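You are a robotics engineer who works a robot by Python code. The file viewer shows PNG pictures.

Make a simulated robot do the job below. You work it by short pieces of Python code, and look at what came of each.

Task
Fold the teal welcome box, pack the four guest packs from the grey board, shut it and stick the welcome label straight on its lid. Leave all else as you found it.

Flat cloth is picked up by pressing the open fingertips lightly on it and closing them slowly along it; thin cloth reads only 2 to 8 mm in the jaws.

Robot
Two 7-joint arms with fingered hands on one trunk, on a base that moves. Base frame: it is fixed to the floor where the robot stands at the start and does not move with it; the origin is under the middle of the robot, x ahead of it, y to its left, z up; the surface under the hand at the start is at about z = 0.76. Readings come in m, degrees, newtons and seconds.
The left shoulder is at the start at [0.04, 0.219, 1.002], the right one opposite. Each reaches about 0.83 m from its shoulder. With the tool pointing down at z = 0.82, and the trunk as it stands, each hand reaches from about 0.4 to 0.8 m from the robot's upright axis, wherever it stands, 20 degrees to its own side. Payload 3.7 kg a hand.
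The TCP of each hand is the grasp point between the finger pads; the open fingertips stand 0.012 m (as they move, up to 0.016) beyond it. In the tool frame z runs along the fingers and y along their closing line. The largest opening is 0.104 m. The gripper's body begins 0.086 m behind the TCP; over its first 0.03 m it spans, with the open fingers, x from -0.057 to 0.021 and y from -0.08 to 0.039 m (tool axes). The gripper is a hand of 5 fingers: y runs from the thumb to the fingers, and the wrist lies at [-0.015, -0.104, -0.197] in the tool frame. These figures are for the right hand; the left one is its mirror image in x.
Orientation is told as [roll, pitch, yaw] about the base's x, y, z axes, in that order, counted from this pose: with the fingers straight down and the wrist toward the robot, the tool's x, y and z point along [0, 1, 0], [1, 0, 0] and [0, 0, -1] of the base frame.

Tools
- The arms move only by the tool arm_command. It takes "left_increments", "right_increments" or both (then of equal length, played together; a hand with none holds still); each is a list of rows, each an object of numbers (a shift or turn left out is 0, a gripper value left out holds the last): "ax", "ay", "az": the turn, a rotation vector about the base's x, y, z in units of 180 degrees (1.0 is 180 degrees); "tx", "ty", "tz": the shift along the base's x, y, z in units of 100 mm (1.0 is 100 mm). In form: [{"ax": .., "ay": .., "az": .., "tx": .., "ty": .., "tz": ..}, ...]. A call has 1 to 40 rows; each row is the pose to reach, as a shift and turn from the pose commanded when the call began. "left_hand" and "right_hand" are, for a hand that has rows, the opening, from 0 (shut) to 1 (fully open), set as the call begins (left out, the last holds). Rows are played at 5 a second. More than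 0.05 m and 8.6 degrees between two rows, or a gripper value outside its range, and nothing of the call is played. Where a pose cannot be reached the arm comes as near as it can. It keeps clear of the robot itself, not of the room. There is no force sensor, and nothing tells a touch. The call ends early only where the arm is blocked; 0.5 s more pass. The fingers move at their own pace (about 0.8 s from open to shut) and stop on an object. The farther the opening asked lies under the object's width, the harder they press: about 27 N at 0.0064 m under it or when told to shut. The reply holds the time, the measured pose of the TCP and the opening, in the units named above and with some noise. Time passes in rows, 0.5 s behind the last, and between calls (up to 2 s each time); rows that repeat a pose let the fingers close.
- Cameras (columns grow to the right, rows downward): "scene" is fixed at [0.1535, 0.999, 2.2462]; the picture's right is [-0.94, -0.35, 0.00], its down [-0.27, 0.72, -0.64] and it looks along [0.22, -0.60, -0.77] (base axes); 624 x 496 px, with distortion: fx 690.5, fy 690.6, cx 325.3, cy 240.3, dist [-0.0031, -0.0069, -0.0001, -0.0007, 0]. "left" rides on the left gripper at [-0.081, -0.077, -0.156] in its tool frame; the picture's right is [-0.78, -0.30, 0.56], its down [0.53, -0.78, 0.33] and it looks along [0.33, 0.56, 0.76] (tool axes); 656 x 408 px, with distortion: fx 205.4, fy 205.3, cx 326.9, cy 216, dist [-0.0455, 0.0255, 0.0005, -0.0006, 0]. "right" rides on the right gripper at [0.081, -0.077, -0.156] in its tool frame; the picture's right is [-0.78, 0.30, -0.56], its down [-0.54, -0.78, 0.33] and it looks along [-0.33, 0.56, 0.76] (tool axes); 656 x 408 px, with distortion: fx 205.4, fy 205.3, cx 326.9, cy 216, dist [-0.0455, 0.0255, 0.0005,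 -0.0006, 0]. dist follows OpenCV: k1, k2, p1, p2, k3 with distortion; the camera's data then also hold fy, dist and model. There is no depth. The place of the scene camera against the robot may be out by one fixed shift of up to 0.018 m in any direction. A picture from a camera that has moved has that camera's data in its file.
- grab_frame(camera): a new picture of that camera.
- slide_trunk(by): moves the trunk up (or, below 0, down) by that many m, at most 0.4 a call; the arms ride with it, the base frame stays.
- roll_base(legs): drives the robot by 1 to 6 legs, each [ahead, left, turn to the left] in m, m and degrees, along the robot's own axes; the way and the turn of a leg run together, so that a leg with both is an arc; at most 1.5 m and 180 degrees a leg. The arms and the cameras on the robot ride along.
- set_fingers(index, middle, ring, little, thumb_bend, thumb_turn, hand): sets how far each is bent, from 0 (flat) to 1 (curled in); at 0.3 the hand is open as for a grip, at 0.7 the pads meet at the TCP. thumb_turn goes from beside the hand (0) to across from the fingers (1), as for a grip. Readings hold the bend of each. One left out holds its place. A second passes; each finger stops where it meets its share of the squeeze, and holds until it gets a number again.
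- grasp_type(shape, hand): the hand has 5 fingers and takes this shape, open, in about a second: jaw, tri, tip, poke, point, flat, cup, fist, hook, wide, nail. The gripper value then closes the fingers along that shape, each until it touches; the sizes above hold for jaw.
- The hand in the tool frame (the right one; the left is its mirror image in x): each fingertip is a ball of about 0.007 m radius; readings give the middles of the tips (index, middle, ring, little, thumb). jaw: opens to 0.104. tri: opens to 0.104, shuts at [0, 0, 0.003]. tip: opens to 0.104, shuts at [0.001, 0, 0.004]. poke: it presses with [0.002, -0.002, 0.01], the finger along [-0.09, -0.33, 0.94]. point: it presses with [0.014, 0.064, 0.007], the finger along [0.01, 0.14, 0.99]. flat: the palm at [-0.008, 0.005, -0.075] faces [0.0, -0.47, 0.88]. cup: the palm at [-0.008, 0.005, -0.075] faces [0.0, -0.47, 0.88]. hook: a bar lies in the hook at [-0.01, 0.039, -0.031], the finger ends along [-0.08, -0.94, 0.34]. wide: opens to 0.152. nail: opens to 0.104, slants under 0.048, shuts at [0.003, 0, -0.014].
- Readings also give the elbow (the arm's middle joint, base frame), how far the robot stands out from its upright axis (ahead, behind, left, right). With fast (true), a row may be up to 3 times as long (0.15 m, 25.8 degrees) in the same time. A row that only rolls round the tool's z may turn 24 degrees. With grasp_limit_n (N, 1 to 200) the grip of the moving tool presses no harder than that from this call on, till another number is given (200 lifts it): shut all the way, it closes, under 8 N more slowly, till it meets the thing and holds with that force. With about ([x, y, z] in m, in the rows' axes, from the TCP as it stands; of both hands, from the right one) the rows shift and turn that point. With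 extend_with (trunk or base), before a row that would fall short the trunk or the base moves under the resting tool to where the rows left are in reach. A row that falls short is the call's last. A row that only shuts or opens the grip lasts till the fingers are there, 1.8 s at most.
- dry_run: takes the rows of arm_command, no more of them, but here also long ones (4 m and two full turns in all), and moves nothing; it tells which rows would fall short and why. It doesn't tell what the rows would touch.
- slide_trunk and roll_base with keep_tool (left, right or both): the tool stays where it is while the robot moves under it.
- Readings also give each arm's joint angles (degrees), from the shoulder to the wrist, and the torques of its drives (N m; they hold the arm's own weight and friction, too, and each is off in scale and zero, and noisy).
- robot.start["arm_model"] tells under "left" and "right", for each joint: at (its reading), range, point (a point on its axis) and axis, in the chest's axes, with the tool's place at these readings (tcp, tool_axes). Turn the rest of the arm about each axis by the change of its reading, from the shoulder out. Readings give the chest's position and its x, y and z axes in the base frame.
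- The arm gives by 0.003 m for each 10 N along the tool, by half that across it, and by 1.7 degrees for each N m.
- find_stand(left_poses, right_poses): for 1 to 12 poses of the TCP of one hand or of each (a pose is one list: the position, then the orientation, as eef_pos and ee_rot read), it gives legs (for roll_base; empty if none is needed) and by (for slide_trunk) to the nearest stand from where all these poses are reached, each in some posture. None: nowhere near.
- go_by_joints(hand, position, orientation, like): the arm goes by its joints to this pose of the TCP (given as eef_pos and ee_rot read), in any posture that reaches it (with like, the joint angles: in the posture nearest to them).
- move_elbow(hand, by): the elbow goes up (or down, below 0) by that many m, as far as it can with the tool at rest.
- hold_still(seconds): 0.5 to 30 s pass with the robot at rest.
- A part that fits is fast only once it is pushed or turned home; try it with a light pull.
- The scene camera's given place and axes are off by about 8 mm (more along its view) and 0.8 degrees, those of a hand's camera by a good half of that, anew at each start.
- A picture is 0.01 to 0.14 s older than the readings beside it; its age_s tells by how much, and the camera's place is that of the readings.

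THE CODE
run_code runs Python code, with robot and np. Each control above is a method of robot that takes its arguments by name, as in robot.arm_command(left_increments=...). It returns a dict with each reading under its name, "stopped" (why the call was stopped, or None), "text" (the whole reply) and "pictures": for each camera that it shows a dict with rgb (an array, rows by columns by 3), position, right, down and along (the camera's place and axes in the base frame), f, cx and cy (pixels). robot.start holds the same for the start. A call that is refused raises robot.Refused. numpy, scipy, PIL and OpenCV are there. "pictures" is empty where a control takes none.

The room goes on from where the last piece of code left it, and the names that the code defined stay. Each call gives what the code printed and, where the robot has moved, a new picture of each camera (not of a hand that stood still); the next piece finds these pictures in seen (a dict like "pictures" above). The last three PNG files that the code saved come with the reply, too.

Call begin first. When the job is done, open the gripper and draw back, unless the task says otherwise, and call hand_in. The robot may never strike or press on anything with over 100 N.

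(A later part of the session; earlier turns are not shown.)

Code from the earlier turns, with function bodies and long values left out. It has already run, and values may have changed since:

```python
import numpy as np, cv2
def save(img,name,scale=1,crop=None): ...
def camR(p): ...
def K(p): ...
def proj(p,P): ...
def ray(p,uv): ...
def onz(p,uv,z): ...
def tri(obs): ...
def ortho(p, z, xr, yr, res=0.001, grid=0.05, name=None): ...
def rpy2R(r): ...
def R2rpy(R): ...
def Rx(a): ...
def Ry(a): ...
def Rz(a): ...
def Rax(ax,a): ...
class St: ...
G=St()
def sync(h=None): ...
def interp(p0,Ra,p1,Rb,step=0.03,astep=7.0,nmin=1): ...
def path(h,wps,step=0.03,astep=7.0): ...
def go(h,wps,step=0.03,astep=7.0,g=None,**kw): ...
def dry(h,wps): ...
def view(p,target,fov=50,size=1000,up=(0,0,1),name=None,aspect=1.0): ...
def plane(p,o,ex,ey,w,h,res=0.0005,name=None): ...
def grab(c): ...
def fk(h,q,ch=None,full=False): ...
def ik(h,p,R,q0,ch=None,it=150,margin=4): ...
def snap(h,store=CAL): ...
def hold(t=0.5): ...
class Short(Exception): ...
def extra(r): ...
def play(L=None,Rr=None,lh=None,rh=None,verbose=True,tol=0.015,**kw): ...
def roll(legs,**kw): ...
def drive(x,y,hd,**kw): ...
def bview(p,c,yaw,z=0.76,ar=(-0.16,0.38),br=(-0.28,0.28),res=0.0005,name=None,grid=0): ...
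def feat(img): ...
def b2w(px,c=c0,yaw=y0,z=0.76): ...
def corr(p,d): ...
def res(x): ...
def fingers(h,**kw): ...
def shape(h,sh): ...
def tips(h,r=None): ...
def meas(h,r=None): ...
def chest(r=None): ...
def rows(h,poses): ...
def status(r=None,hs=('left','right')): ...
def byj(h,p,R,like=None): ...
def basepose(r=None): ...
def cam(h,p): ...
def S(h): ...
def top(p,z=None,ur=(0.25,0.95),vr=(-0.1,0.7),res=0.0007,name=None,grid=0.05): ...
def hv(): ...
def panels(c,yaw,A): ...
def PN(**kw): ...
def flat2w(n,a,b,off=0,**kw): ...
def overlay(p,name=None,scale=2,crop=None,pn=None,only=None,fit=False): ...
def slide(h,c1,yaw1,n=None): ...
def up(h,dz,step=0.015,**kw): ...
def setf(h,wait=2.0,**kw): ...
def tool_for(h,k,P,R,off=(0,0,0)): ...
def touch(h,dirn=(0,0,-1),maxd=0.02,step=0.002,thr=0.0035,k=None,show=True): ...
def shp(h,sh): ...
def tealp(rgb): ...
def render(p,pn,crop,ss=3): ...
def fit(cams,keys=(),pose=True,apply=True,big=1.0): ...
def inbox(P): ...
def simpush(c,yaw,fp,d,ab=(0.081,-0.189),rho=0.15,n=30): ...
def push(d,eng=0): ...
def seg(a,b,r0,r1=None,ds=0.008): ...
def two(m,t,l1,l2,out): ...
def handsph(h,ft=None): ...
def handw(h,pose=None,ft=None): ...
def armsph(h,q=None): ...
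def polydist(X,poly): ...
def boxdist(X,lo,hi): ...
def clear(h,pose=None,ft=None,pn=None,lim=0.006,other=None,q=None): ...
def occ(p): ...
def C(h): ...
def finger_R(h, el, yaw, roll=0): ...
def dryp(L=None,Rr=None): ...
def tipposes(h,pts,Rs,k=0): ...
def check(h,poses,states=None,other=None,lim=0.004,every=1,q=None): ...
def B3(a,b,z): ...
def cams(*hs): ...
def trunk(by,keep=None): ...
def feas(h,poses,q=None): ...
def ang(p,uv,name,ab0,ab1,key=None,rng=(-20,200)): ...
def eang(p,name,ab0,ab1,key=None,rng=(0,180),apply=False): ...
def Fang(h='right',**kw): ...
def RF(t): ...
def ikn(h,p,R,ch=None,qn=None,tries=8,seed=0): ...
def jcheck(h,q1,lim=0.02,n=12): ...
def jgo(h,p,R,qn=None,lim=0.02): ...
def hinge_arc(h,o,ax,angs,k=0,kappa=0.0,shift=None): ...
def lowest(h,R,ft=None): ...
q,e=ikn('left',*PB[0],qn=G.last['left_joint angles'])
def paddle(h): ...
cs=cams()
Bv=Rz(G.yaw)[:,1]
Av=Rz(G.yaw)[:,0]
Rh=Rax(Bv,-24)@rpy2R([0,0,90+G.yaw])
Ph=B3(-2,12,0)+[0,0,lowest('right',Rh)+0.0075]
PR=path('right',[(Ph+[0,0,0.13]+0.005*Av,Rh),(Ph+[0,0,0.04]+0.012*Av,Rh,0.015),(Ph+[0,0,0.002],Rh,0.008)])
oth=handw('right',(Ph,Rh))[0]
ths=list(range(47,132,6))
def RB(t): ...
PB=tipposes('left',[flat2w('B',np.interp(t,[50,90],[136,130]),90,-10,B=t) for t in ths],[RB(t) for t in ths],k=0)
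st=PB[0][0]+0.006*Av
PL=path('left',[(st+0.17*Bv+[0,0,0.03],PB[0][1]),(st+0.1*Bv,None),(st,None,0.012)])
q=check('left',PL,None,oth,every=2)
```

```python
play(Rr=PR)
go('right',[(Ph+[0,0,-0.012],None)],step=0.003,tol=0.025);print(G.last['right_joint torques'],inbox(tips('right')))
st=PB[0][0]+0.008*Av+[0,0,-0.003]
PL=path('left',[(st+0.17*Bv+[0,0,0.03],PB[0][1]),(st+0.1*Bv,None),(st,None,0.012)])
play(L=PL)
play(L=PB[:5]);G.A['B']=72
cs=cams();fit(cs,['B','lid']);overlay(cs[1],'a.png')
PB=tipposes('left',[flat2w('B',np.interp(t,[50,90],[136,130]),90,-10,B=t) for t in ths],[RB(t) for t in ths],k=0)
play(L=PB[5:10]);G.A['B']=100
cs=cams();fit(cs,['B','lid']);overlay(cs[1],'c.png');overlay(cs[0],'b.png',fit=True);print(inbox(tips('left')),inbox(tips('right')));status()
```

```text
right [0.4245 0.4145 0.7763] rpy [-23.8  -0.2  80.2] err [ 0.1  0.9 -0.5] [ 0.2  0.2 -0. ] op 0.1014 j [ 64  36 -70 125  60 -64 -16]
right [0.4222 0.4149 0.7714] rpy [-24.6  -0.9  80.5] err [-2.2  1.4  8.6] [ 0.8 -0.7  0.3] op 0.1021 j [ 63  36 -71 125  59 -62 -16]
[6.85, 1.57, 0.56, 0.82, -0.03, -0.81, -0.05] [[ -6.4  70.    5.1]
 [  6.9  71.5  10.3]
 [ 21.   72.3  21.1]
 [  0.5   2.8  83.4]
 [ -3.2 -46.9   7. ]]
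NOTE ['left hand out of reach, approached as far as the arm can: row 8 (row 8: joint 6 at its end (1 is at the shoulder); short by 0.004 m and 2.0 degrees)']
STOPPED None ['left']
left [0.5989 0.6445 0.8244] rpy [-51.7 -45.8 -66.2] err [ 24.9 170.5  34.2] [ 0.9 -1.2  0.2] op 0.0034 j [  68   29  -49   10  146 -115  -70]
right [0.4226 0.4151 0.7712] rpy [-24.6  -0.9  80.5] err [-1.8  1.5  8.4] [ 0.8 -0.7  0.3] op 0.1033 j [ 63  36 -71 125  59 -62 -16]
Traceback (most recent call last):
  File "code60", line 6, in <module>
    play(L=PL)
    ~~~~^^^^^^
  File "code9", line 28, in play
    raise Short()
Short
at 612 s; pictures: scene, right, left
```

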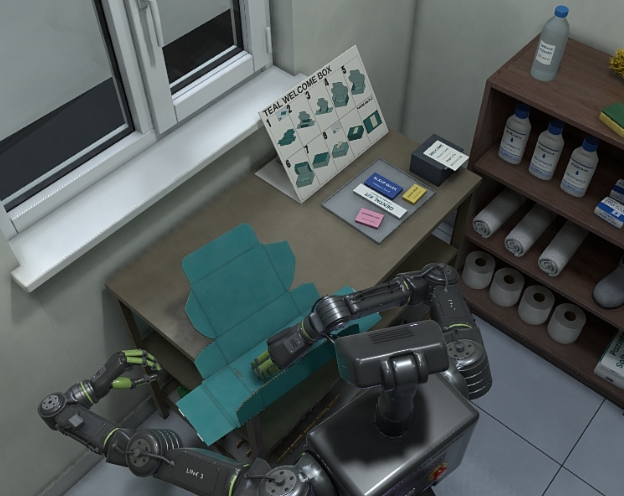

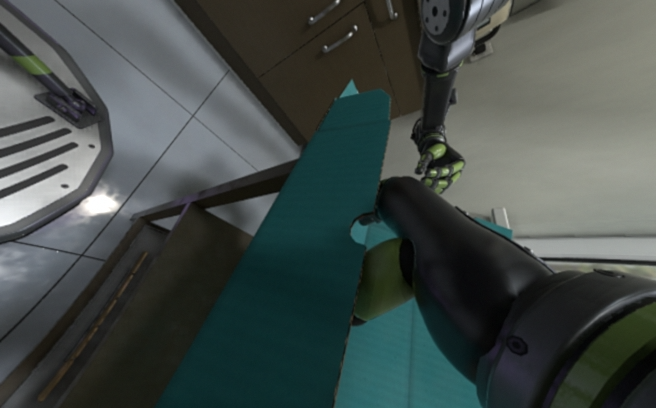

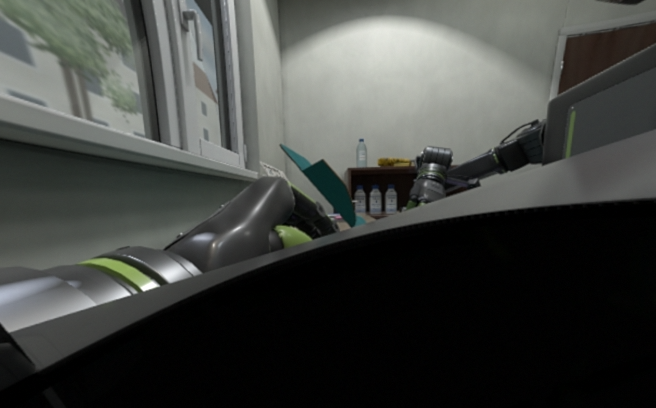

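```python
def RB(t): return Rax(-Bv,0.8*(t-90))@rpy2R([0,-58,-np.interp(t,[47,90],[93,98])+G.yaw])
PB=tipposes('left',[flat2w('B',np.interp(t,[50,90],[136,130]),90,-10,B=t) for t in ths],[RB(t) for t in ths],k=0)
st=PB[0][0]+0.008*Av+[0,0,-0.003]
PL=path('left',[(st+0.11*Bv+[0,0,0.004],PB[0][1]),(st,None,0.012)])
q=check('left',PL,None,oth,every=2,lim=0.006)
assert feas('left',PL+PB)<0.002
play(L=PL)
play(L=PB[:5]);G.A['B']=72
cs=cams();fit(cs,['B','lid']);overlay(cs[1],'a.png')
PB=tipposes('left',[flat2w('B',np.interp(t,[50,90],[136,130]),90,-10,B=t) for t in ths],[RB(t) for t in ths],k=0)
play(L=PB[5:10]);G.A['B']=100
cs=cams();fit(cs,['B','lid']);overlay(cs[1],'c.png');overlay(cs[0],'b.png',fit=True);print(inbox(tips('left')),inbox(tips('right')));status()
```

```text
0   [  60   34  -46   28  149 -104  -66] {}
2   [ 53  35 -45  41 150 -91 -65] {}
4   [ 51  34 -45  45 150 -87 -64] {}
6   [ 51  33 -45  48 150 -84 -64] {}
8   [ 50  32 -45  50 149 -81 -63] {}
10   [ 50  31 -46  52 149 -78 -63] {}
12   [ 50  29 -46  53 148 -75 -63] {'eBL:thumb': 6, 'lid:index': 4, 'wL:index': 4}
left [0.5742 0.4742 0.7915] rpy [-53.6 -45.5 -59.1] err [ 0.9 -0.3  1.3] [ 0.2 -0.1  0.1] op 0.0034 j [ 46  25 -34  52 136 -79 -58]
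left [0.55   0.4803 0.8084] rpy [-28.3 -56.1 -81.8] err [2.7 1.6 0.1] [ 0.2  0.2 -0.1] op 0.0036 j [ 43  27 -30  63 134 -81 -71]
fit [0.4241 0.4015] -10.0 {'B': np.float64(66.9), 'lid': np.float64(4.7)}
left [0.5227 0.4847 0.8153] rpy [  15.3  -55.4 -120.8] err [ 2.2  1.9 -0.2] [ 0.4 -0.   0.1] op 0.0037 j [ 39  30 -27  75 132 -81 -88]
fit [0.424 0.4  ] -10.3 {'B': np.float64(92.1), 'lid': np.float64(8.5)}
[[ 74.6  93.6  57.5]
 [ 92.   91.9  57.8]
 [107.3  92.8  64.1]
 [121.9 157.6  85.2]
 [ 83.8 103.1  43.6]] [[ -6.2  72.6   5.1]
 [  6.7  73.    9.8]
 [ 20.8  74.   20.5]
 [  1.2   4.4  83. ]
 [ -2.2 -45.5   6.7]]
left [0.5227 0.4847 0.8153] rpy [  15.3  -55.4 -120.8] err [ 2.2  1.9 -0.2] [ 0.4 -0.   0.1] op 0.0037 j [ 39  30 -27  75 132 -81 -88]
right [0.4227 0.4149 0.771 ] rpy [-24.5  -0.8  80.6] err [-1.7  1.3  8.2] [ 0.7 -0.6  0.4] op 0.1037 j [ 63  36 -71 125  59 -62 -16]
at 619 s; pictures: scene, left, a.png, c.png, b.png
```

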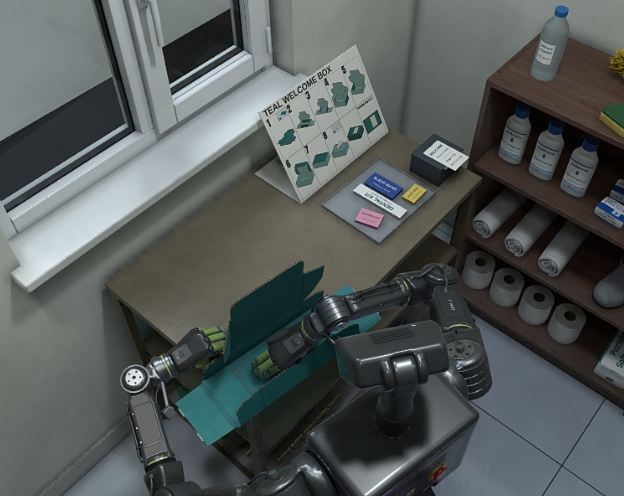

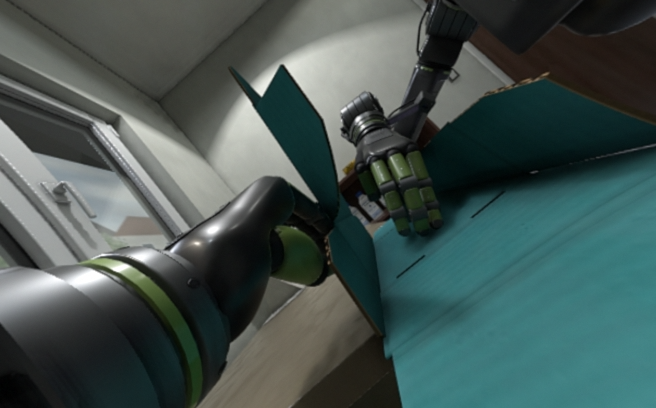

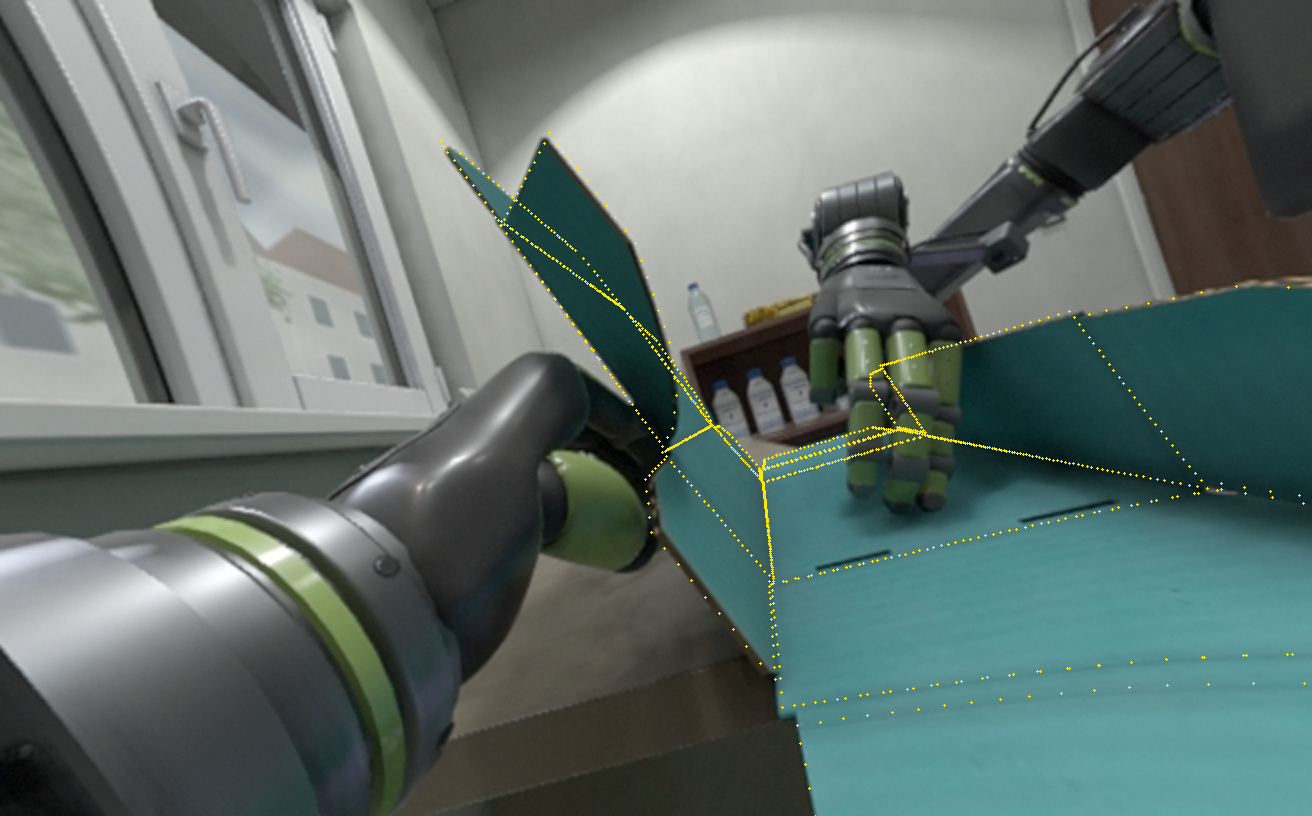

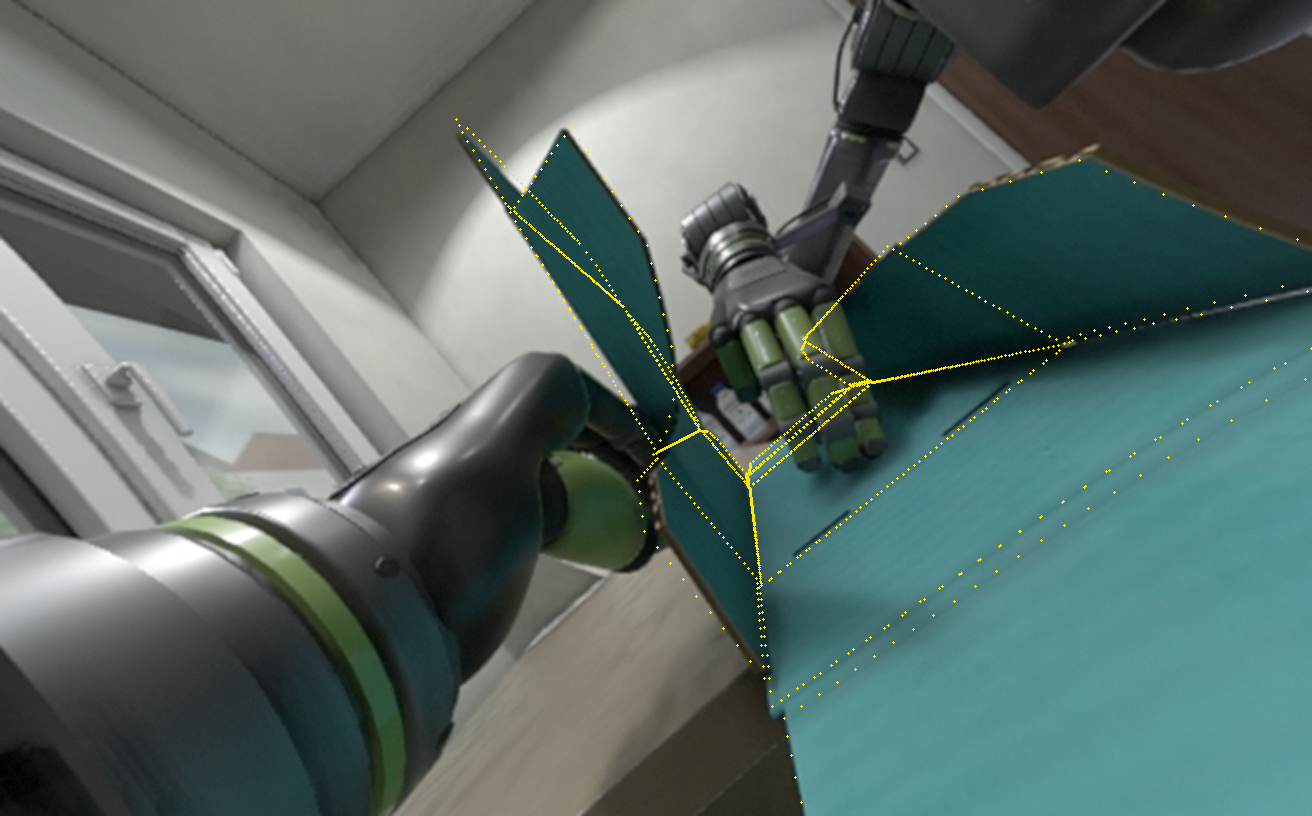

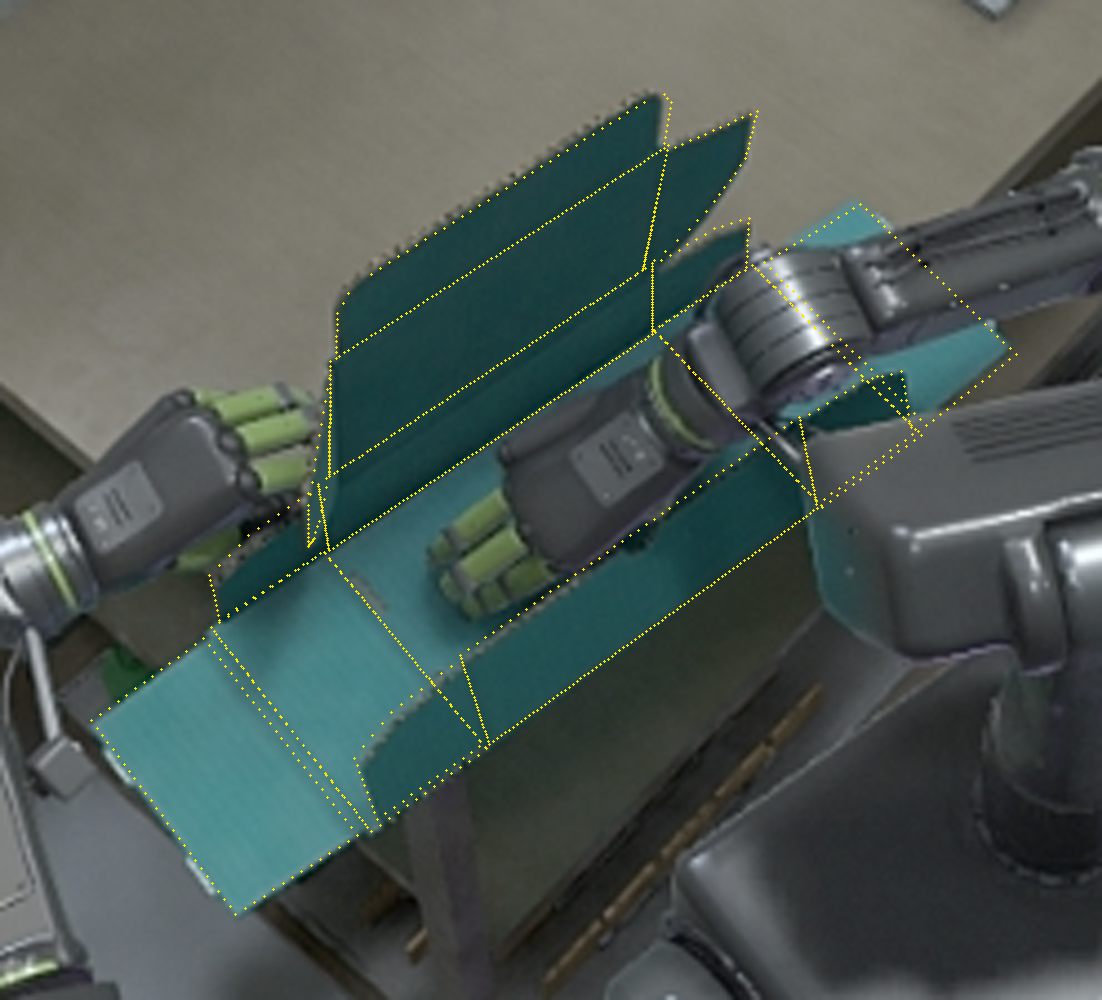

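```python
Bv=Rz(G.yaw)[:,1];Av=Rz(G.yaw)[:,0]
ths2=list(range(104,135,4))
def RB2(t): return Rax(-Bv,np.interp(t,[101,132],[9,24]))@rpy2R([0,-58,-98+G.yaw])
PB2=tipposes('left',[flat2w('B',129,92,-10,B=t) for t in ths2],[RB2(t) for t in ths2],k=0)
check('left',PB2,[dict(B=t-6,lid=min(5,118-t)) for t in ths2],handw('right')[0],every=2)
play(L=PB2[:5]);G.A.update(B=114,lid=3)
cs=cams();fit(cs,['B','lid']);overlay(cs[1],'a.png')
play(L=PB2[5:]);G.A.update(B=G.A['B']+10,lid=G.A['lid']-10)
cs=cams();fit(cs,['B','lid']);overlay(cs[1],'b.png');status()
play(L=PB2[::-1][1:]+PB[8:3:-1]);G.A.update(B=86,lid=0)
cs=cams();fit(cs,['B','lid'],big=1.5);overlay(cs[1],'c.png');print(inbox(tips('left'))[0])
```

```text
0 {'B': 98, 'lid': 5}  [ 38  30 -27  76 131 -81 -89] {'B:thumbtip': 3, 'B:indextip': -5, 'B:thumb': 2, 'B:index': -5, 'eBL:thumb': -2, 'lid:index': -5, 'wL:index': -5}
2 {'B': 106, 'lid': 5}  [ 37  31 -26  79 131 -80 -92] {'B:thumbtip': 2, 'B:indextip': -5, 'B:thumb': 0, 'B:index': -4, 'eBL:thumb': -3, 'lid:index': -4, 'wL:index': -2}
4 {'B': 114, 'lid': -2}  [ 35  31 -25  82 130 -80 -95] {'B:thumbtip': 0, 'B:indextip': -5, 'B:thumb': -1, 'B:index': -4, 'eBL:thumb': -4, 'lid:index': -3, 'wL:index': -2}
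6 {'B': 122, 'lid': -10}  [ 33  32 -24  84 129 -79 -98] {'B:thumbtip': -1, 'B:indextip': -5, 'B:thumb': -2, 'B:index': -3, 'eBL:thumb': -5, 'lid:index': -2, 'wL:index': -2}
7 {'B': 126, 'lid': -14}  [ 32  32 -24  85 129 -79 -99] {'B:thumbtip': -1, 'B:indextip': -5, 'B:thumb': -2, 'B:index': -3, 'eBL:thumb': -6, 'eBL:thumbtip': 4, 'lid:index': -2, 'wL:index': -2}
left [0.5077 0.4878 0.81  ] rpy [  29.3  -51.5 -132.1] err [ 3.6  1.4 -0.7] [0.2 0.2 0.3] op 0.0034 j [ 35  32 -26  81 131 -80 -95]
fit [0.4235 0.4   ] -9.6 {'B': np.float64(114.2), 'lid': np.float64(-0.5)}
left [0.5009 0.4897 0.8084] rpy [  37.8  -48.3 -138. ] err [6.9 1.5 1.9] [-0.4 -0.2  0.9] op 0.0029 j [  33   32  -24   85  129  -79 -100]
fit [0.4229 0.3971] -9.4 {'B': np.float64(123.3), 'lid': np.float64(-10.6)}
left [0.5009 0.4897 0.8084] rpy [  37.8  -48.3 -138. ] err [6.9 1.5 1.9] [-0.4 -0.2  0.9] op 0.0029 j [  33   32  -24   85  129  -79 -100]
right [0.4215 0.4157 0.7707] rpy [-24.7  -0.9  80.5] err [-2.9  2.2  7.9] [ 0.8 -0.8  0.3] op 0.1038 j [ 63  36 -71 125  59 -62 -16]
left [0.5509 0.4799 0.8081] rpy [-27.9 -56.5 -82.3] err [ 3.5  1.6 -0.2] [-0.1 -0.1 -0.1] op 0.003 j [ 43  27 -31  62 135 -80 -72]
fit [0.4242 0.4005] -9.4 {'B': np.float64(77.1), 'lid': np.float64(3.5)}
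[106.9  92.1  51.6]
at 624 s; pictures: scene, left, a.png, b.png, c.png
```

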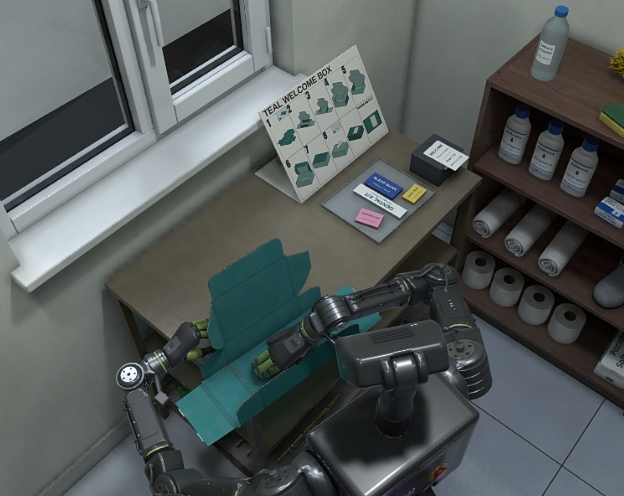

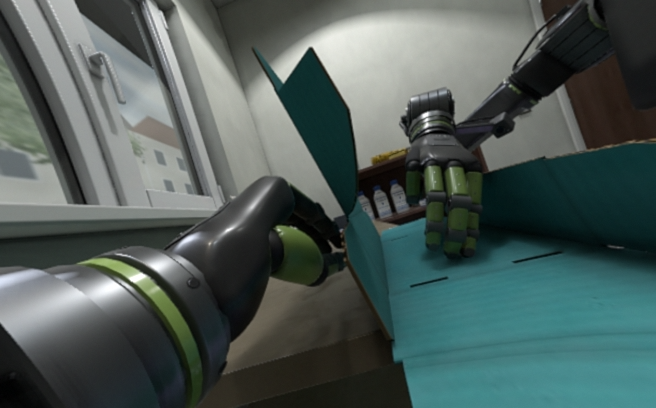

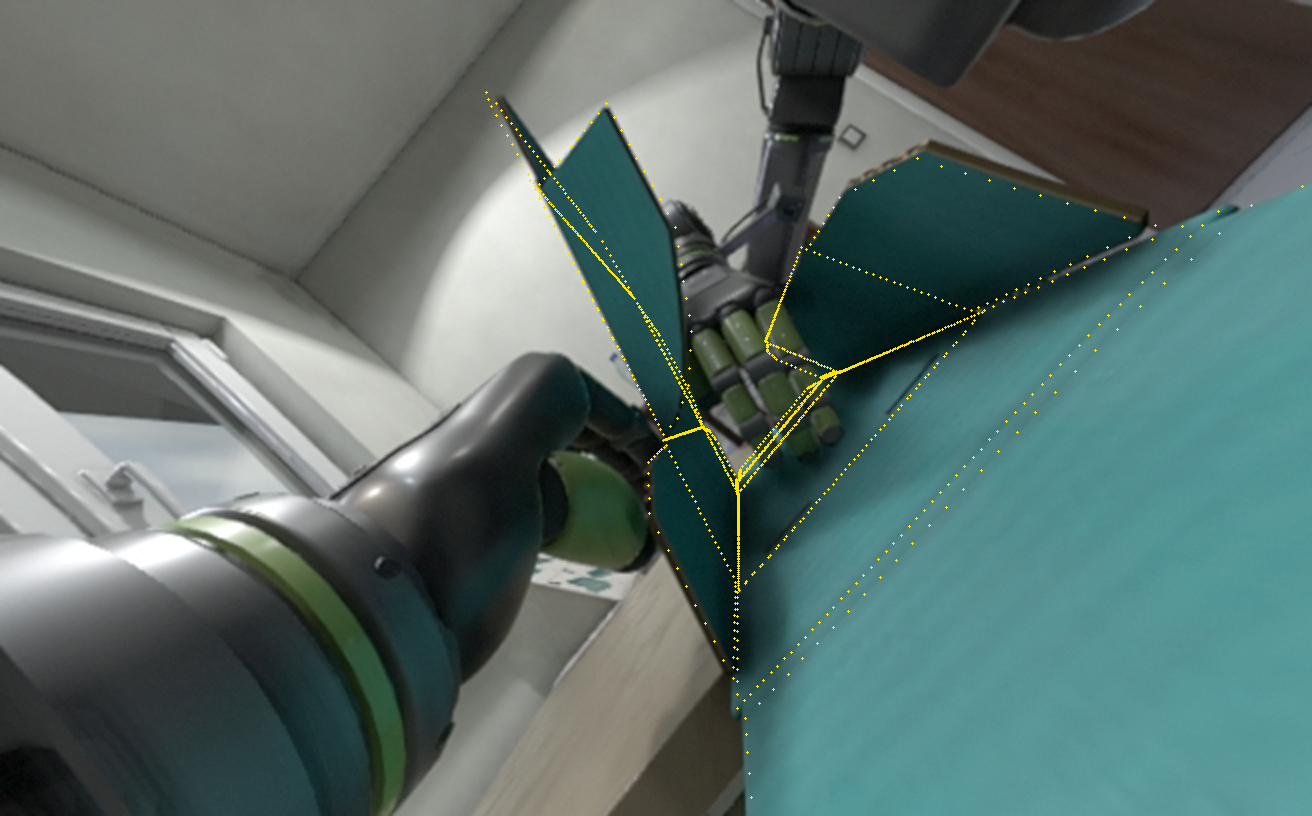

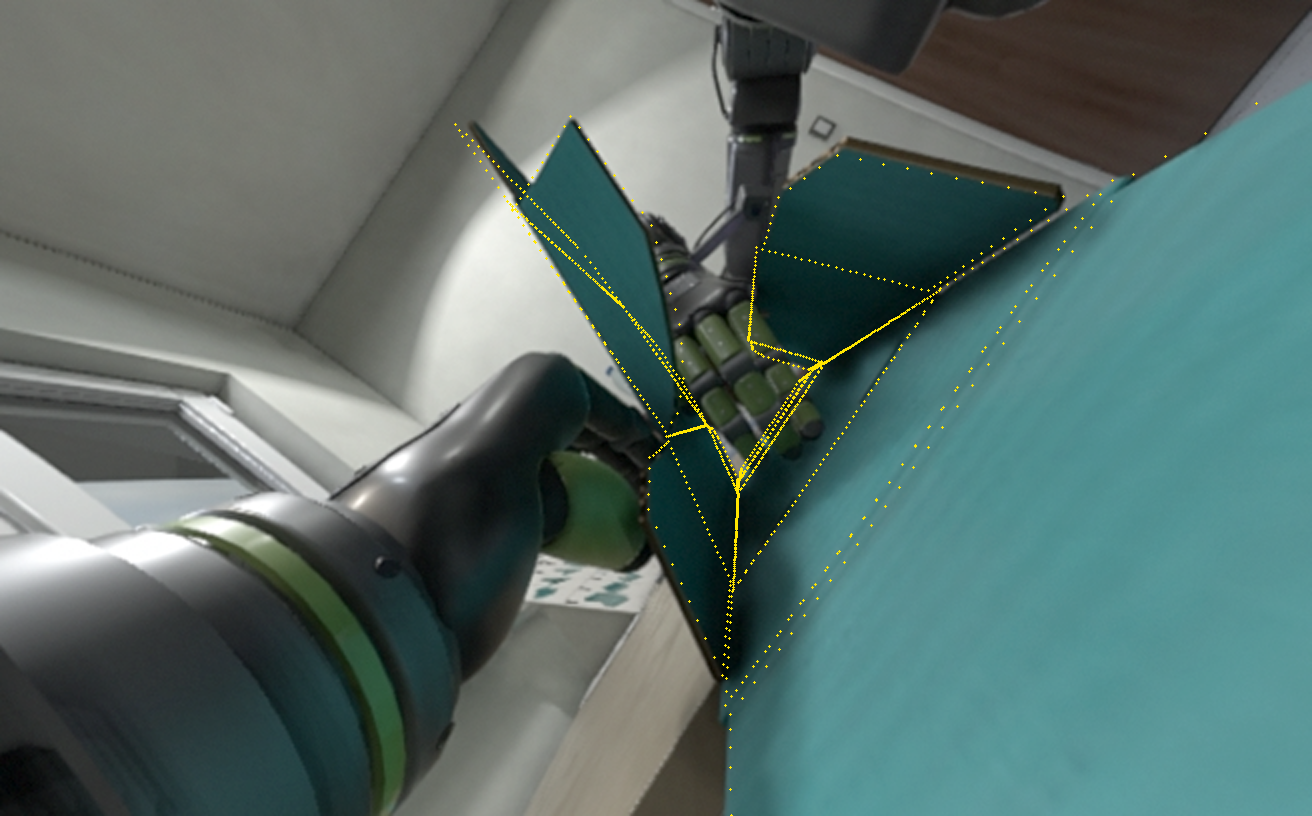

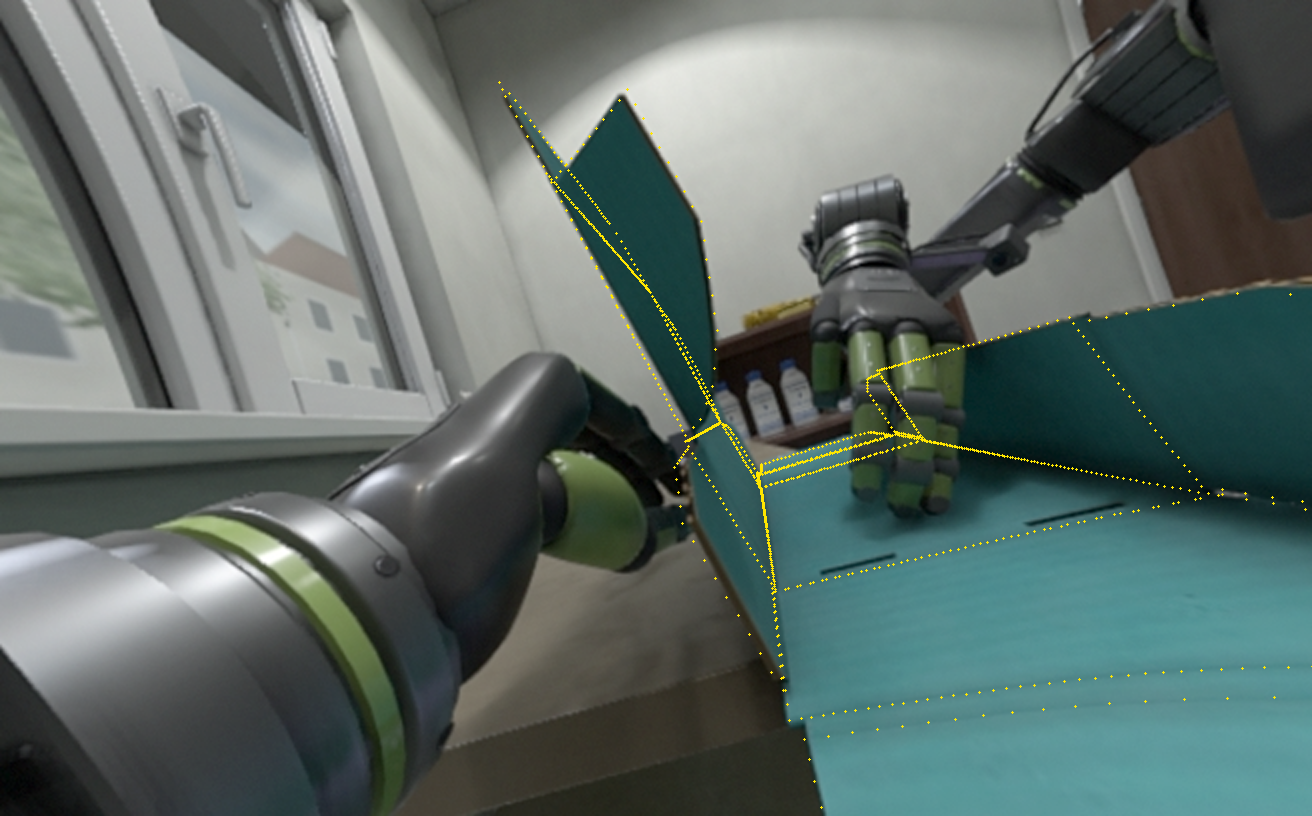

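```python
Bv=Rz(G.yaw)[:,1];Av=Rz(G.yaw)[:,0]
p,R=G.cmd['right'];tp=np.array(G.last['right_fingertips']);piv=p+R@((tp[0]+tp[4])/2)
PR=[(piv+Rax(Bv,-a)@(p-piv),Rax(Bv,-a)@R) for a in(2,4,6,8,10)]
play(Rr=PR,tol=0.025);print(inbox(tips('right')),G.last['right_joint torques'])
ths3=list(range(77,143,4))
def RB3(t): return Rax(-Bv,np.interp(t,[77,101,140],[-10,9,30]))@rpy2R([0,-58,-100+G.yaw])
PB3=tipposes('left',[flat2w('B',129,92,-10,B=t) for t in ths3],[RB3(t) for t in ths3],k=0)
assert feas('left',PB3)<0.002
play(L=PB3);G.A.update(B=130,lid=-8,F=95)
hold(4)
cs=cams();fit(cs,['B','lid']);overlay(cs[1],'b.png');status()
back=PB3[::-1][1:]
slow=[]
for a,b in zip(PB3[::-1][:-1],back): slow+=interp(a[0],a[1],b[0],b[1],nmin=2)
play(L=slow);G.A.update(B=86,lid=2)
cs=cams();fit(cs,['B','lid','F'],big=1.5);overlay(cs[1],'c.png');print(inbox(tips('left'))[0])
```

```text
right [0.4213 0.4155 0.7707] rpy [-34.3  -1.1  80.6] err [-2.9  1.9  8. ] [ 1.  -0.5  0.4] op 0.1052 j [ 60  38 -72 131  45 -61 -14]
[[ -7.   73.3   6.2]
 [  5.9  72.8  11.7]
 [ 18.   73.4  24.7]
 [-13.2   3.9  82.4]
 [ -3.1 -44.8   6.9]] [6.36, 1.77, 1.04, 0.83, 0.19, -0.57, -0.06]
left [0.4929 0.4892 0.8059] rpy [  43.4  -43.3 -143. ] err [ 7.2 -0.9  2.2] [-0.3 -0.4  0.8] op 0.0015 j [  32   33  -23   88  127  -79 -104]
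fit [0.424  0.4025] -9.7 {'B': np.float64(130.0), 'lid': np.float64(-10.1)}
left [0.4927 0.4892 0.8058] rpy [  43.4  -43.4 -143.1] err [ 6.9 -0.9  2.1] [-0.3 -0.4  0.7] op 0.0015 j [  32   33  -23   88  127  -80 -104]
right [0.422  0.415  0.7708] rpy [-34.6  -1.   80.8] err [-2.1  1.4  8.1] [ 0.8 -0.7  0.6] op 0.1053 j [ 60  38 -72 131  44 -61 -14]
left [0.5444 0.4795 0.808 ] rpy [-18.8 -58.  -93.5] err [ 3.3 -1.5  0.8] [ 0.3 -0.1 -0.2] op 0.0029 j [ 44  26 -30  61 135 -85 -76]
fit [0.4233 0.4027] -10.0 {'B': np.float64(99.2), 'lid': np.float64(6.0), 'F': np.float64(93.2)}
[99.7 89.9 51.1]
at 640 s; pictures: scene, right, left, b.png, c.png
```

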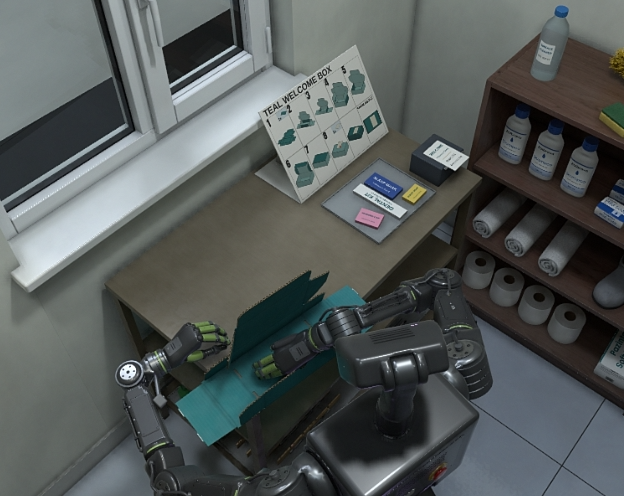

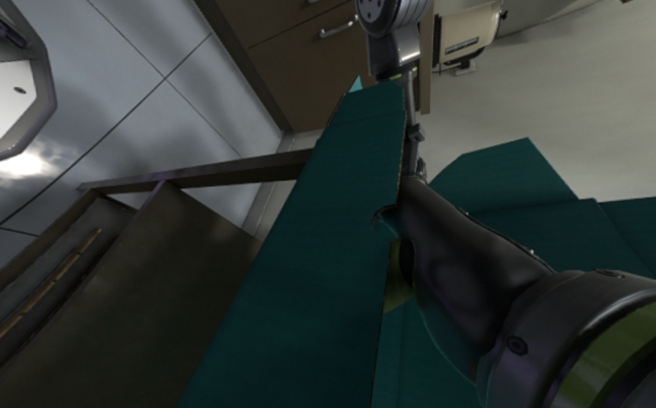

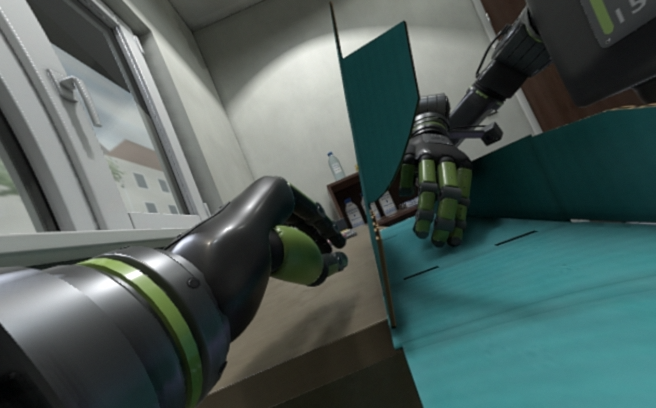

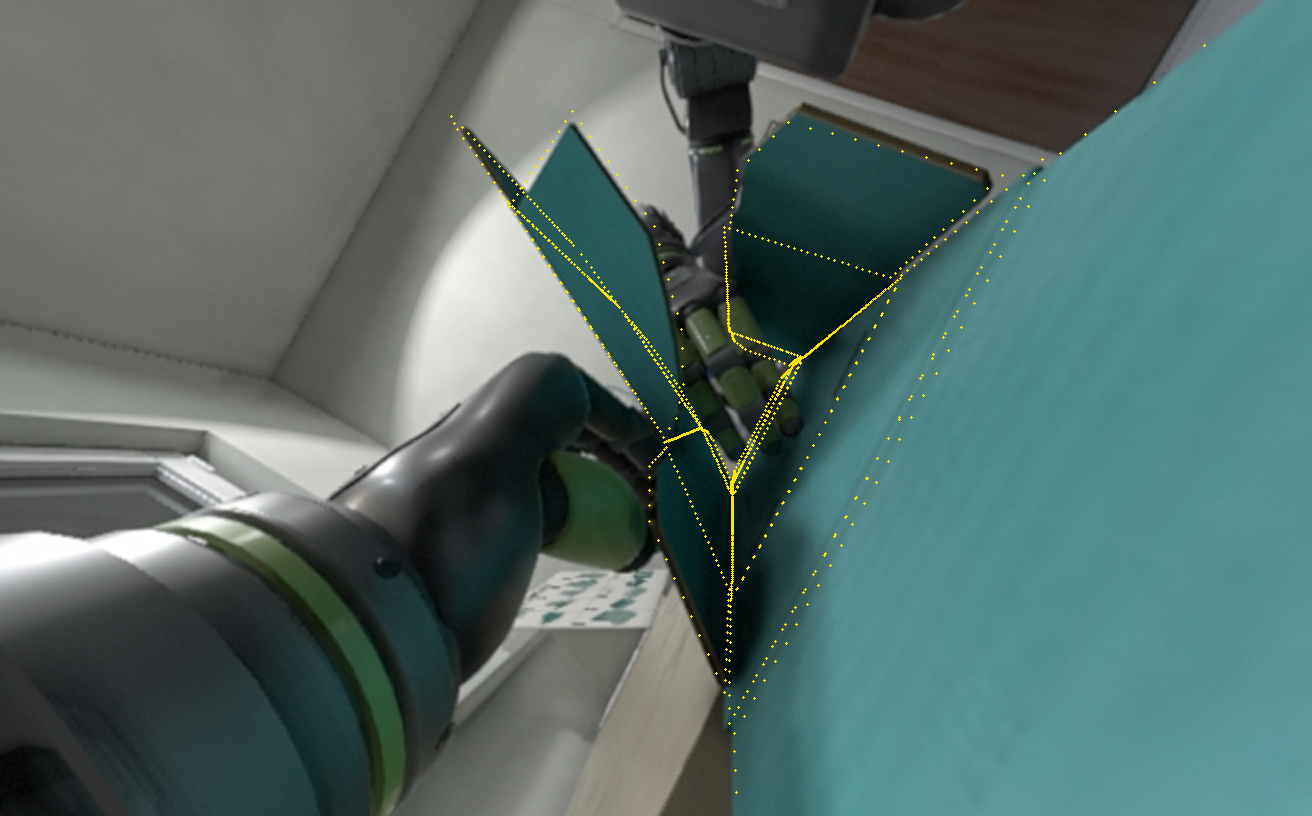

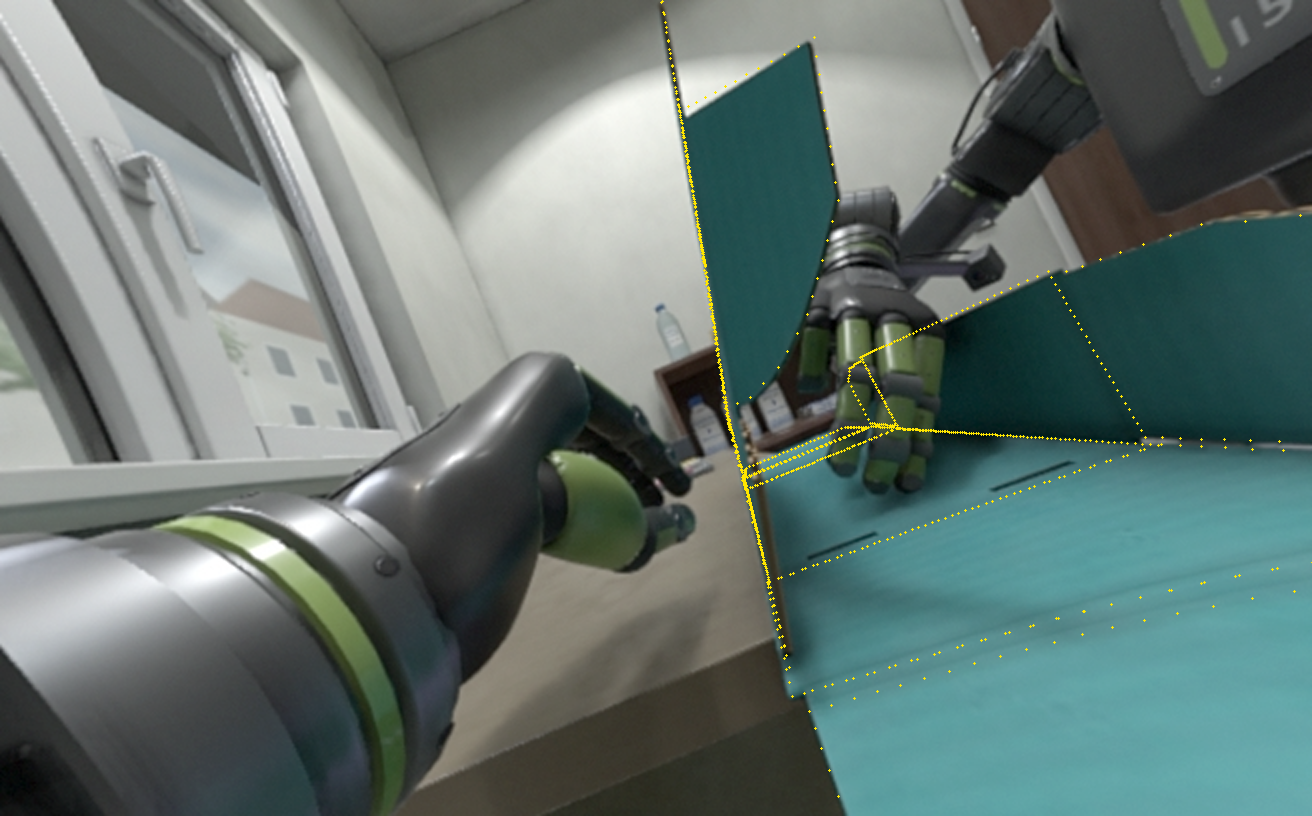

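```python
Bv=Rz(G.yaw)[:,1];Av=Rz(G.yaw)[:,0]
Rs=Rax(-Bv,-22)@rpy2R([0,-58,-100+G.yaw])
w=tipposes('left',[flat2w('B',131,90,-9.5,B=90)],Rs,k=0)
print(clear('left',w[0],pn=PN(B=90,lid=-20)))
go('left',w,0.005,4)
def rollhold(h,ax,angs):
    p,R=G.cmd[h];tp=np.array(G.last[h+'_fingertips']);out=[];z0=(p+tp@R.T)[:,2].min();prev=0
    for a in angs:
        W_=p+tp@R.T;piv=W_[[np.argmin(W_[:4,2]),4]].mean(0);Q=Rax(ax,a-prev);p=piv+Q@(p-piv);R=Q@R;prev=a
        p=p+[0,0,z0-(p+tp@R.T)[:,2].min()];out.append((p,R))
    return out
PR=rollhold('right',Bv,np.arange(3,49,3))
for i in(9,12,14,15): print(i,np.round(R2rpy(PR[i][1])),{k:v for k,v in clear('right',PR[i],pn=PN(B=90,lid=-15)).items() if 'base' not in k and 'table' not in k})
play(Rr=PR[:12],tol=0.025);G.A.update(B=91,lid=3)
cs=cams();fit(cs,['B','lid','F']);overlay(cs[1],'a.png')
play(Rr=PR[12:],tol=0.025);G.A.update(B=90,lid=-10)
cs=cams();fit(cs,['B','lid','F']);overlay(cs[1],'b.png');overlay(cs[0],'c.png',fit=True);print(inbox(tips('right')))
```

```text
{'B:thumbtip': 2, 'B:indextip': 1, 'B:thumb': 1, 'B:index': 4, 'eBL:thumb': -1}
left [0.5301 0.4843 0.8105] rpy [-40.  -55.2 -76.1] err [ 3.   1.7 -1.1] [-0.  -0.1  0.1] op 0.0029 j [ 42  28 -32  64 138 -82 -66]
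9 [-4. -0. 80.] {}
12 [ 5. -0. 80.] {}
14 [11. -0. 80.] {'B:palm': 1, 'lid:wrist': 5, 'lid:palm': 1}
15 [14. -0. 80.] {'B:little': 3, 'B:palm': -3, 'lid:wrist': -5, 'lid:little': 5, 'lid:palm': -3, 'wR:wrist': -4}
right [0.4257 0.415  0.7709] rpy [ 1.1 -1.7 80. ] err [0.4 1.6 7.8] [ 1.3 -1.1 -0.1] op 0.1043 j [ 66  31 -67 106  89 -70 -25]
fit [0.4249 0.4008] -9.9 {'B': np.float64(92.5), 'lid': np.float64(4.5), 'F': np.float64(95.3)}
right [0.4284 0.4127 0.7744] rpy [13.1 -2.  79.7] err [ 2.4 -0.6  8.8] [ 1.6 -1.2 -0.4] op 0.1032 j [ 67  28 -66  95 100 -75 -28]
fit [0.425  0.4017] -9.7 {'B': np.float64(82.2), 'lid': np.float64(1.5), 'F': np.float64(94.5)}
[[ -4.   69.6  11.6]
 [ 12.9  72.3   8.8]
 [ 29.6  70.7   7.1]
 [ 51.2  -0.1  67.5]
 [  1.1 -48.8   8.4]]
at 645 s; pictures: scene, right, left, a.png, b.png, c.png
```

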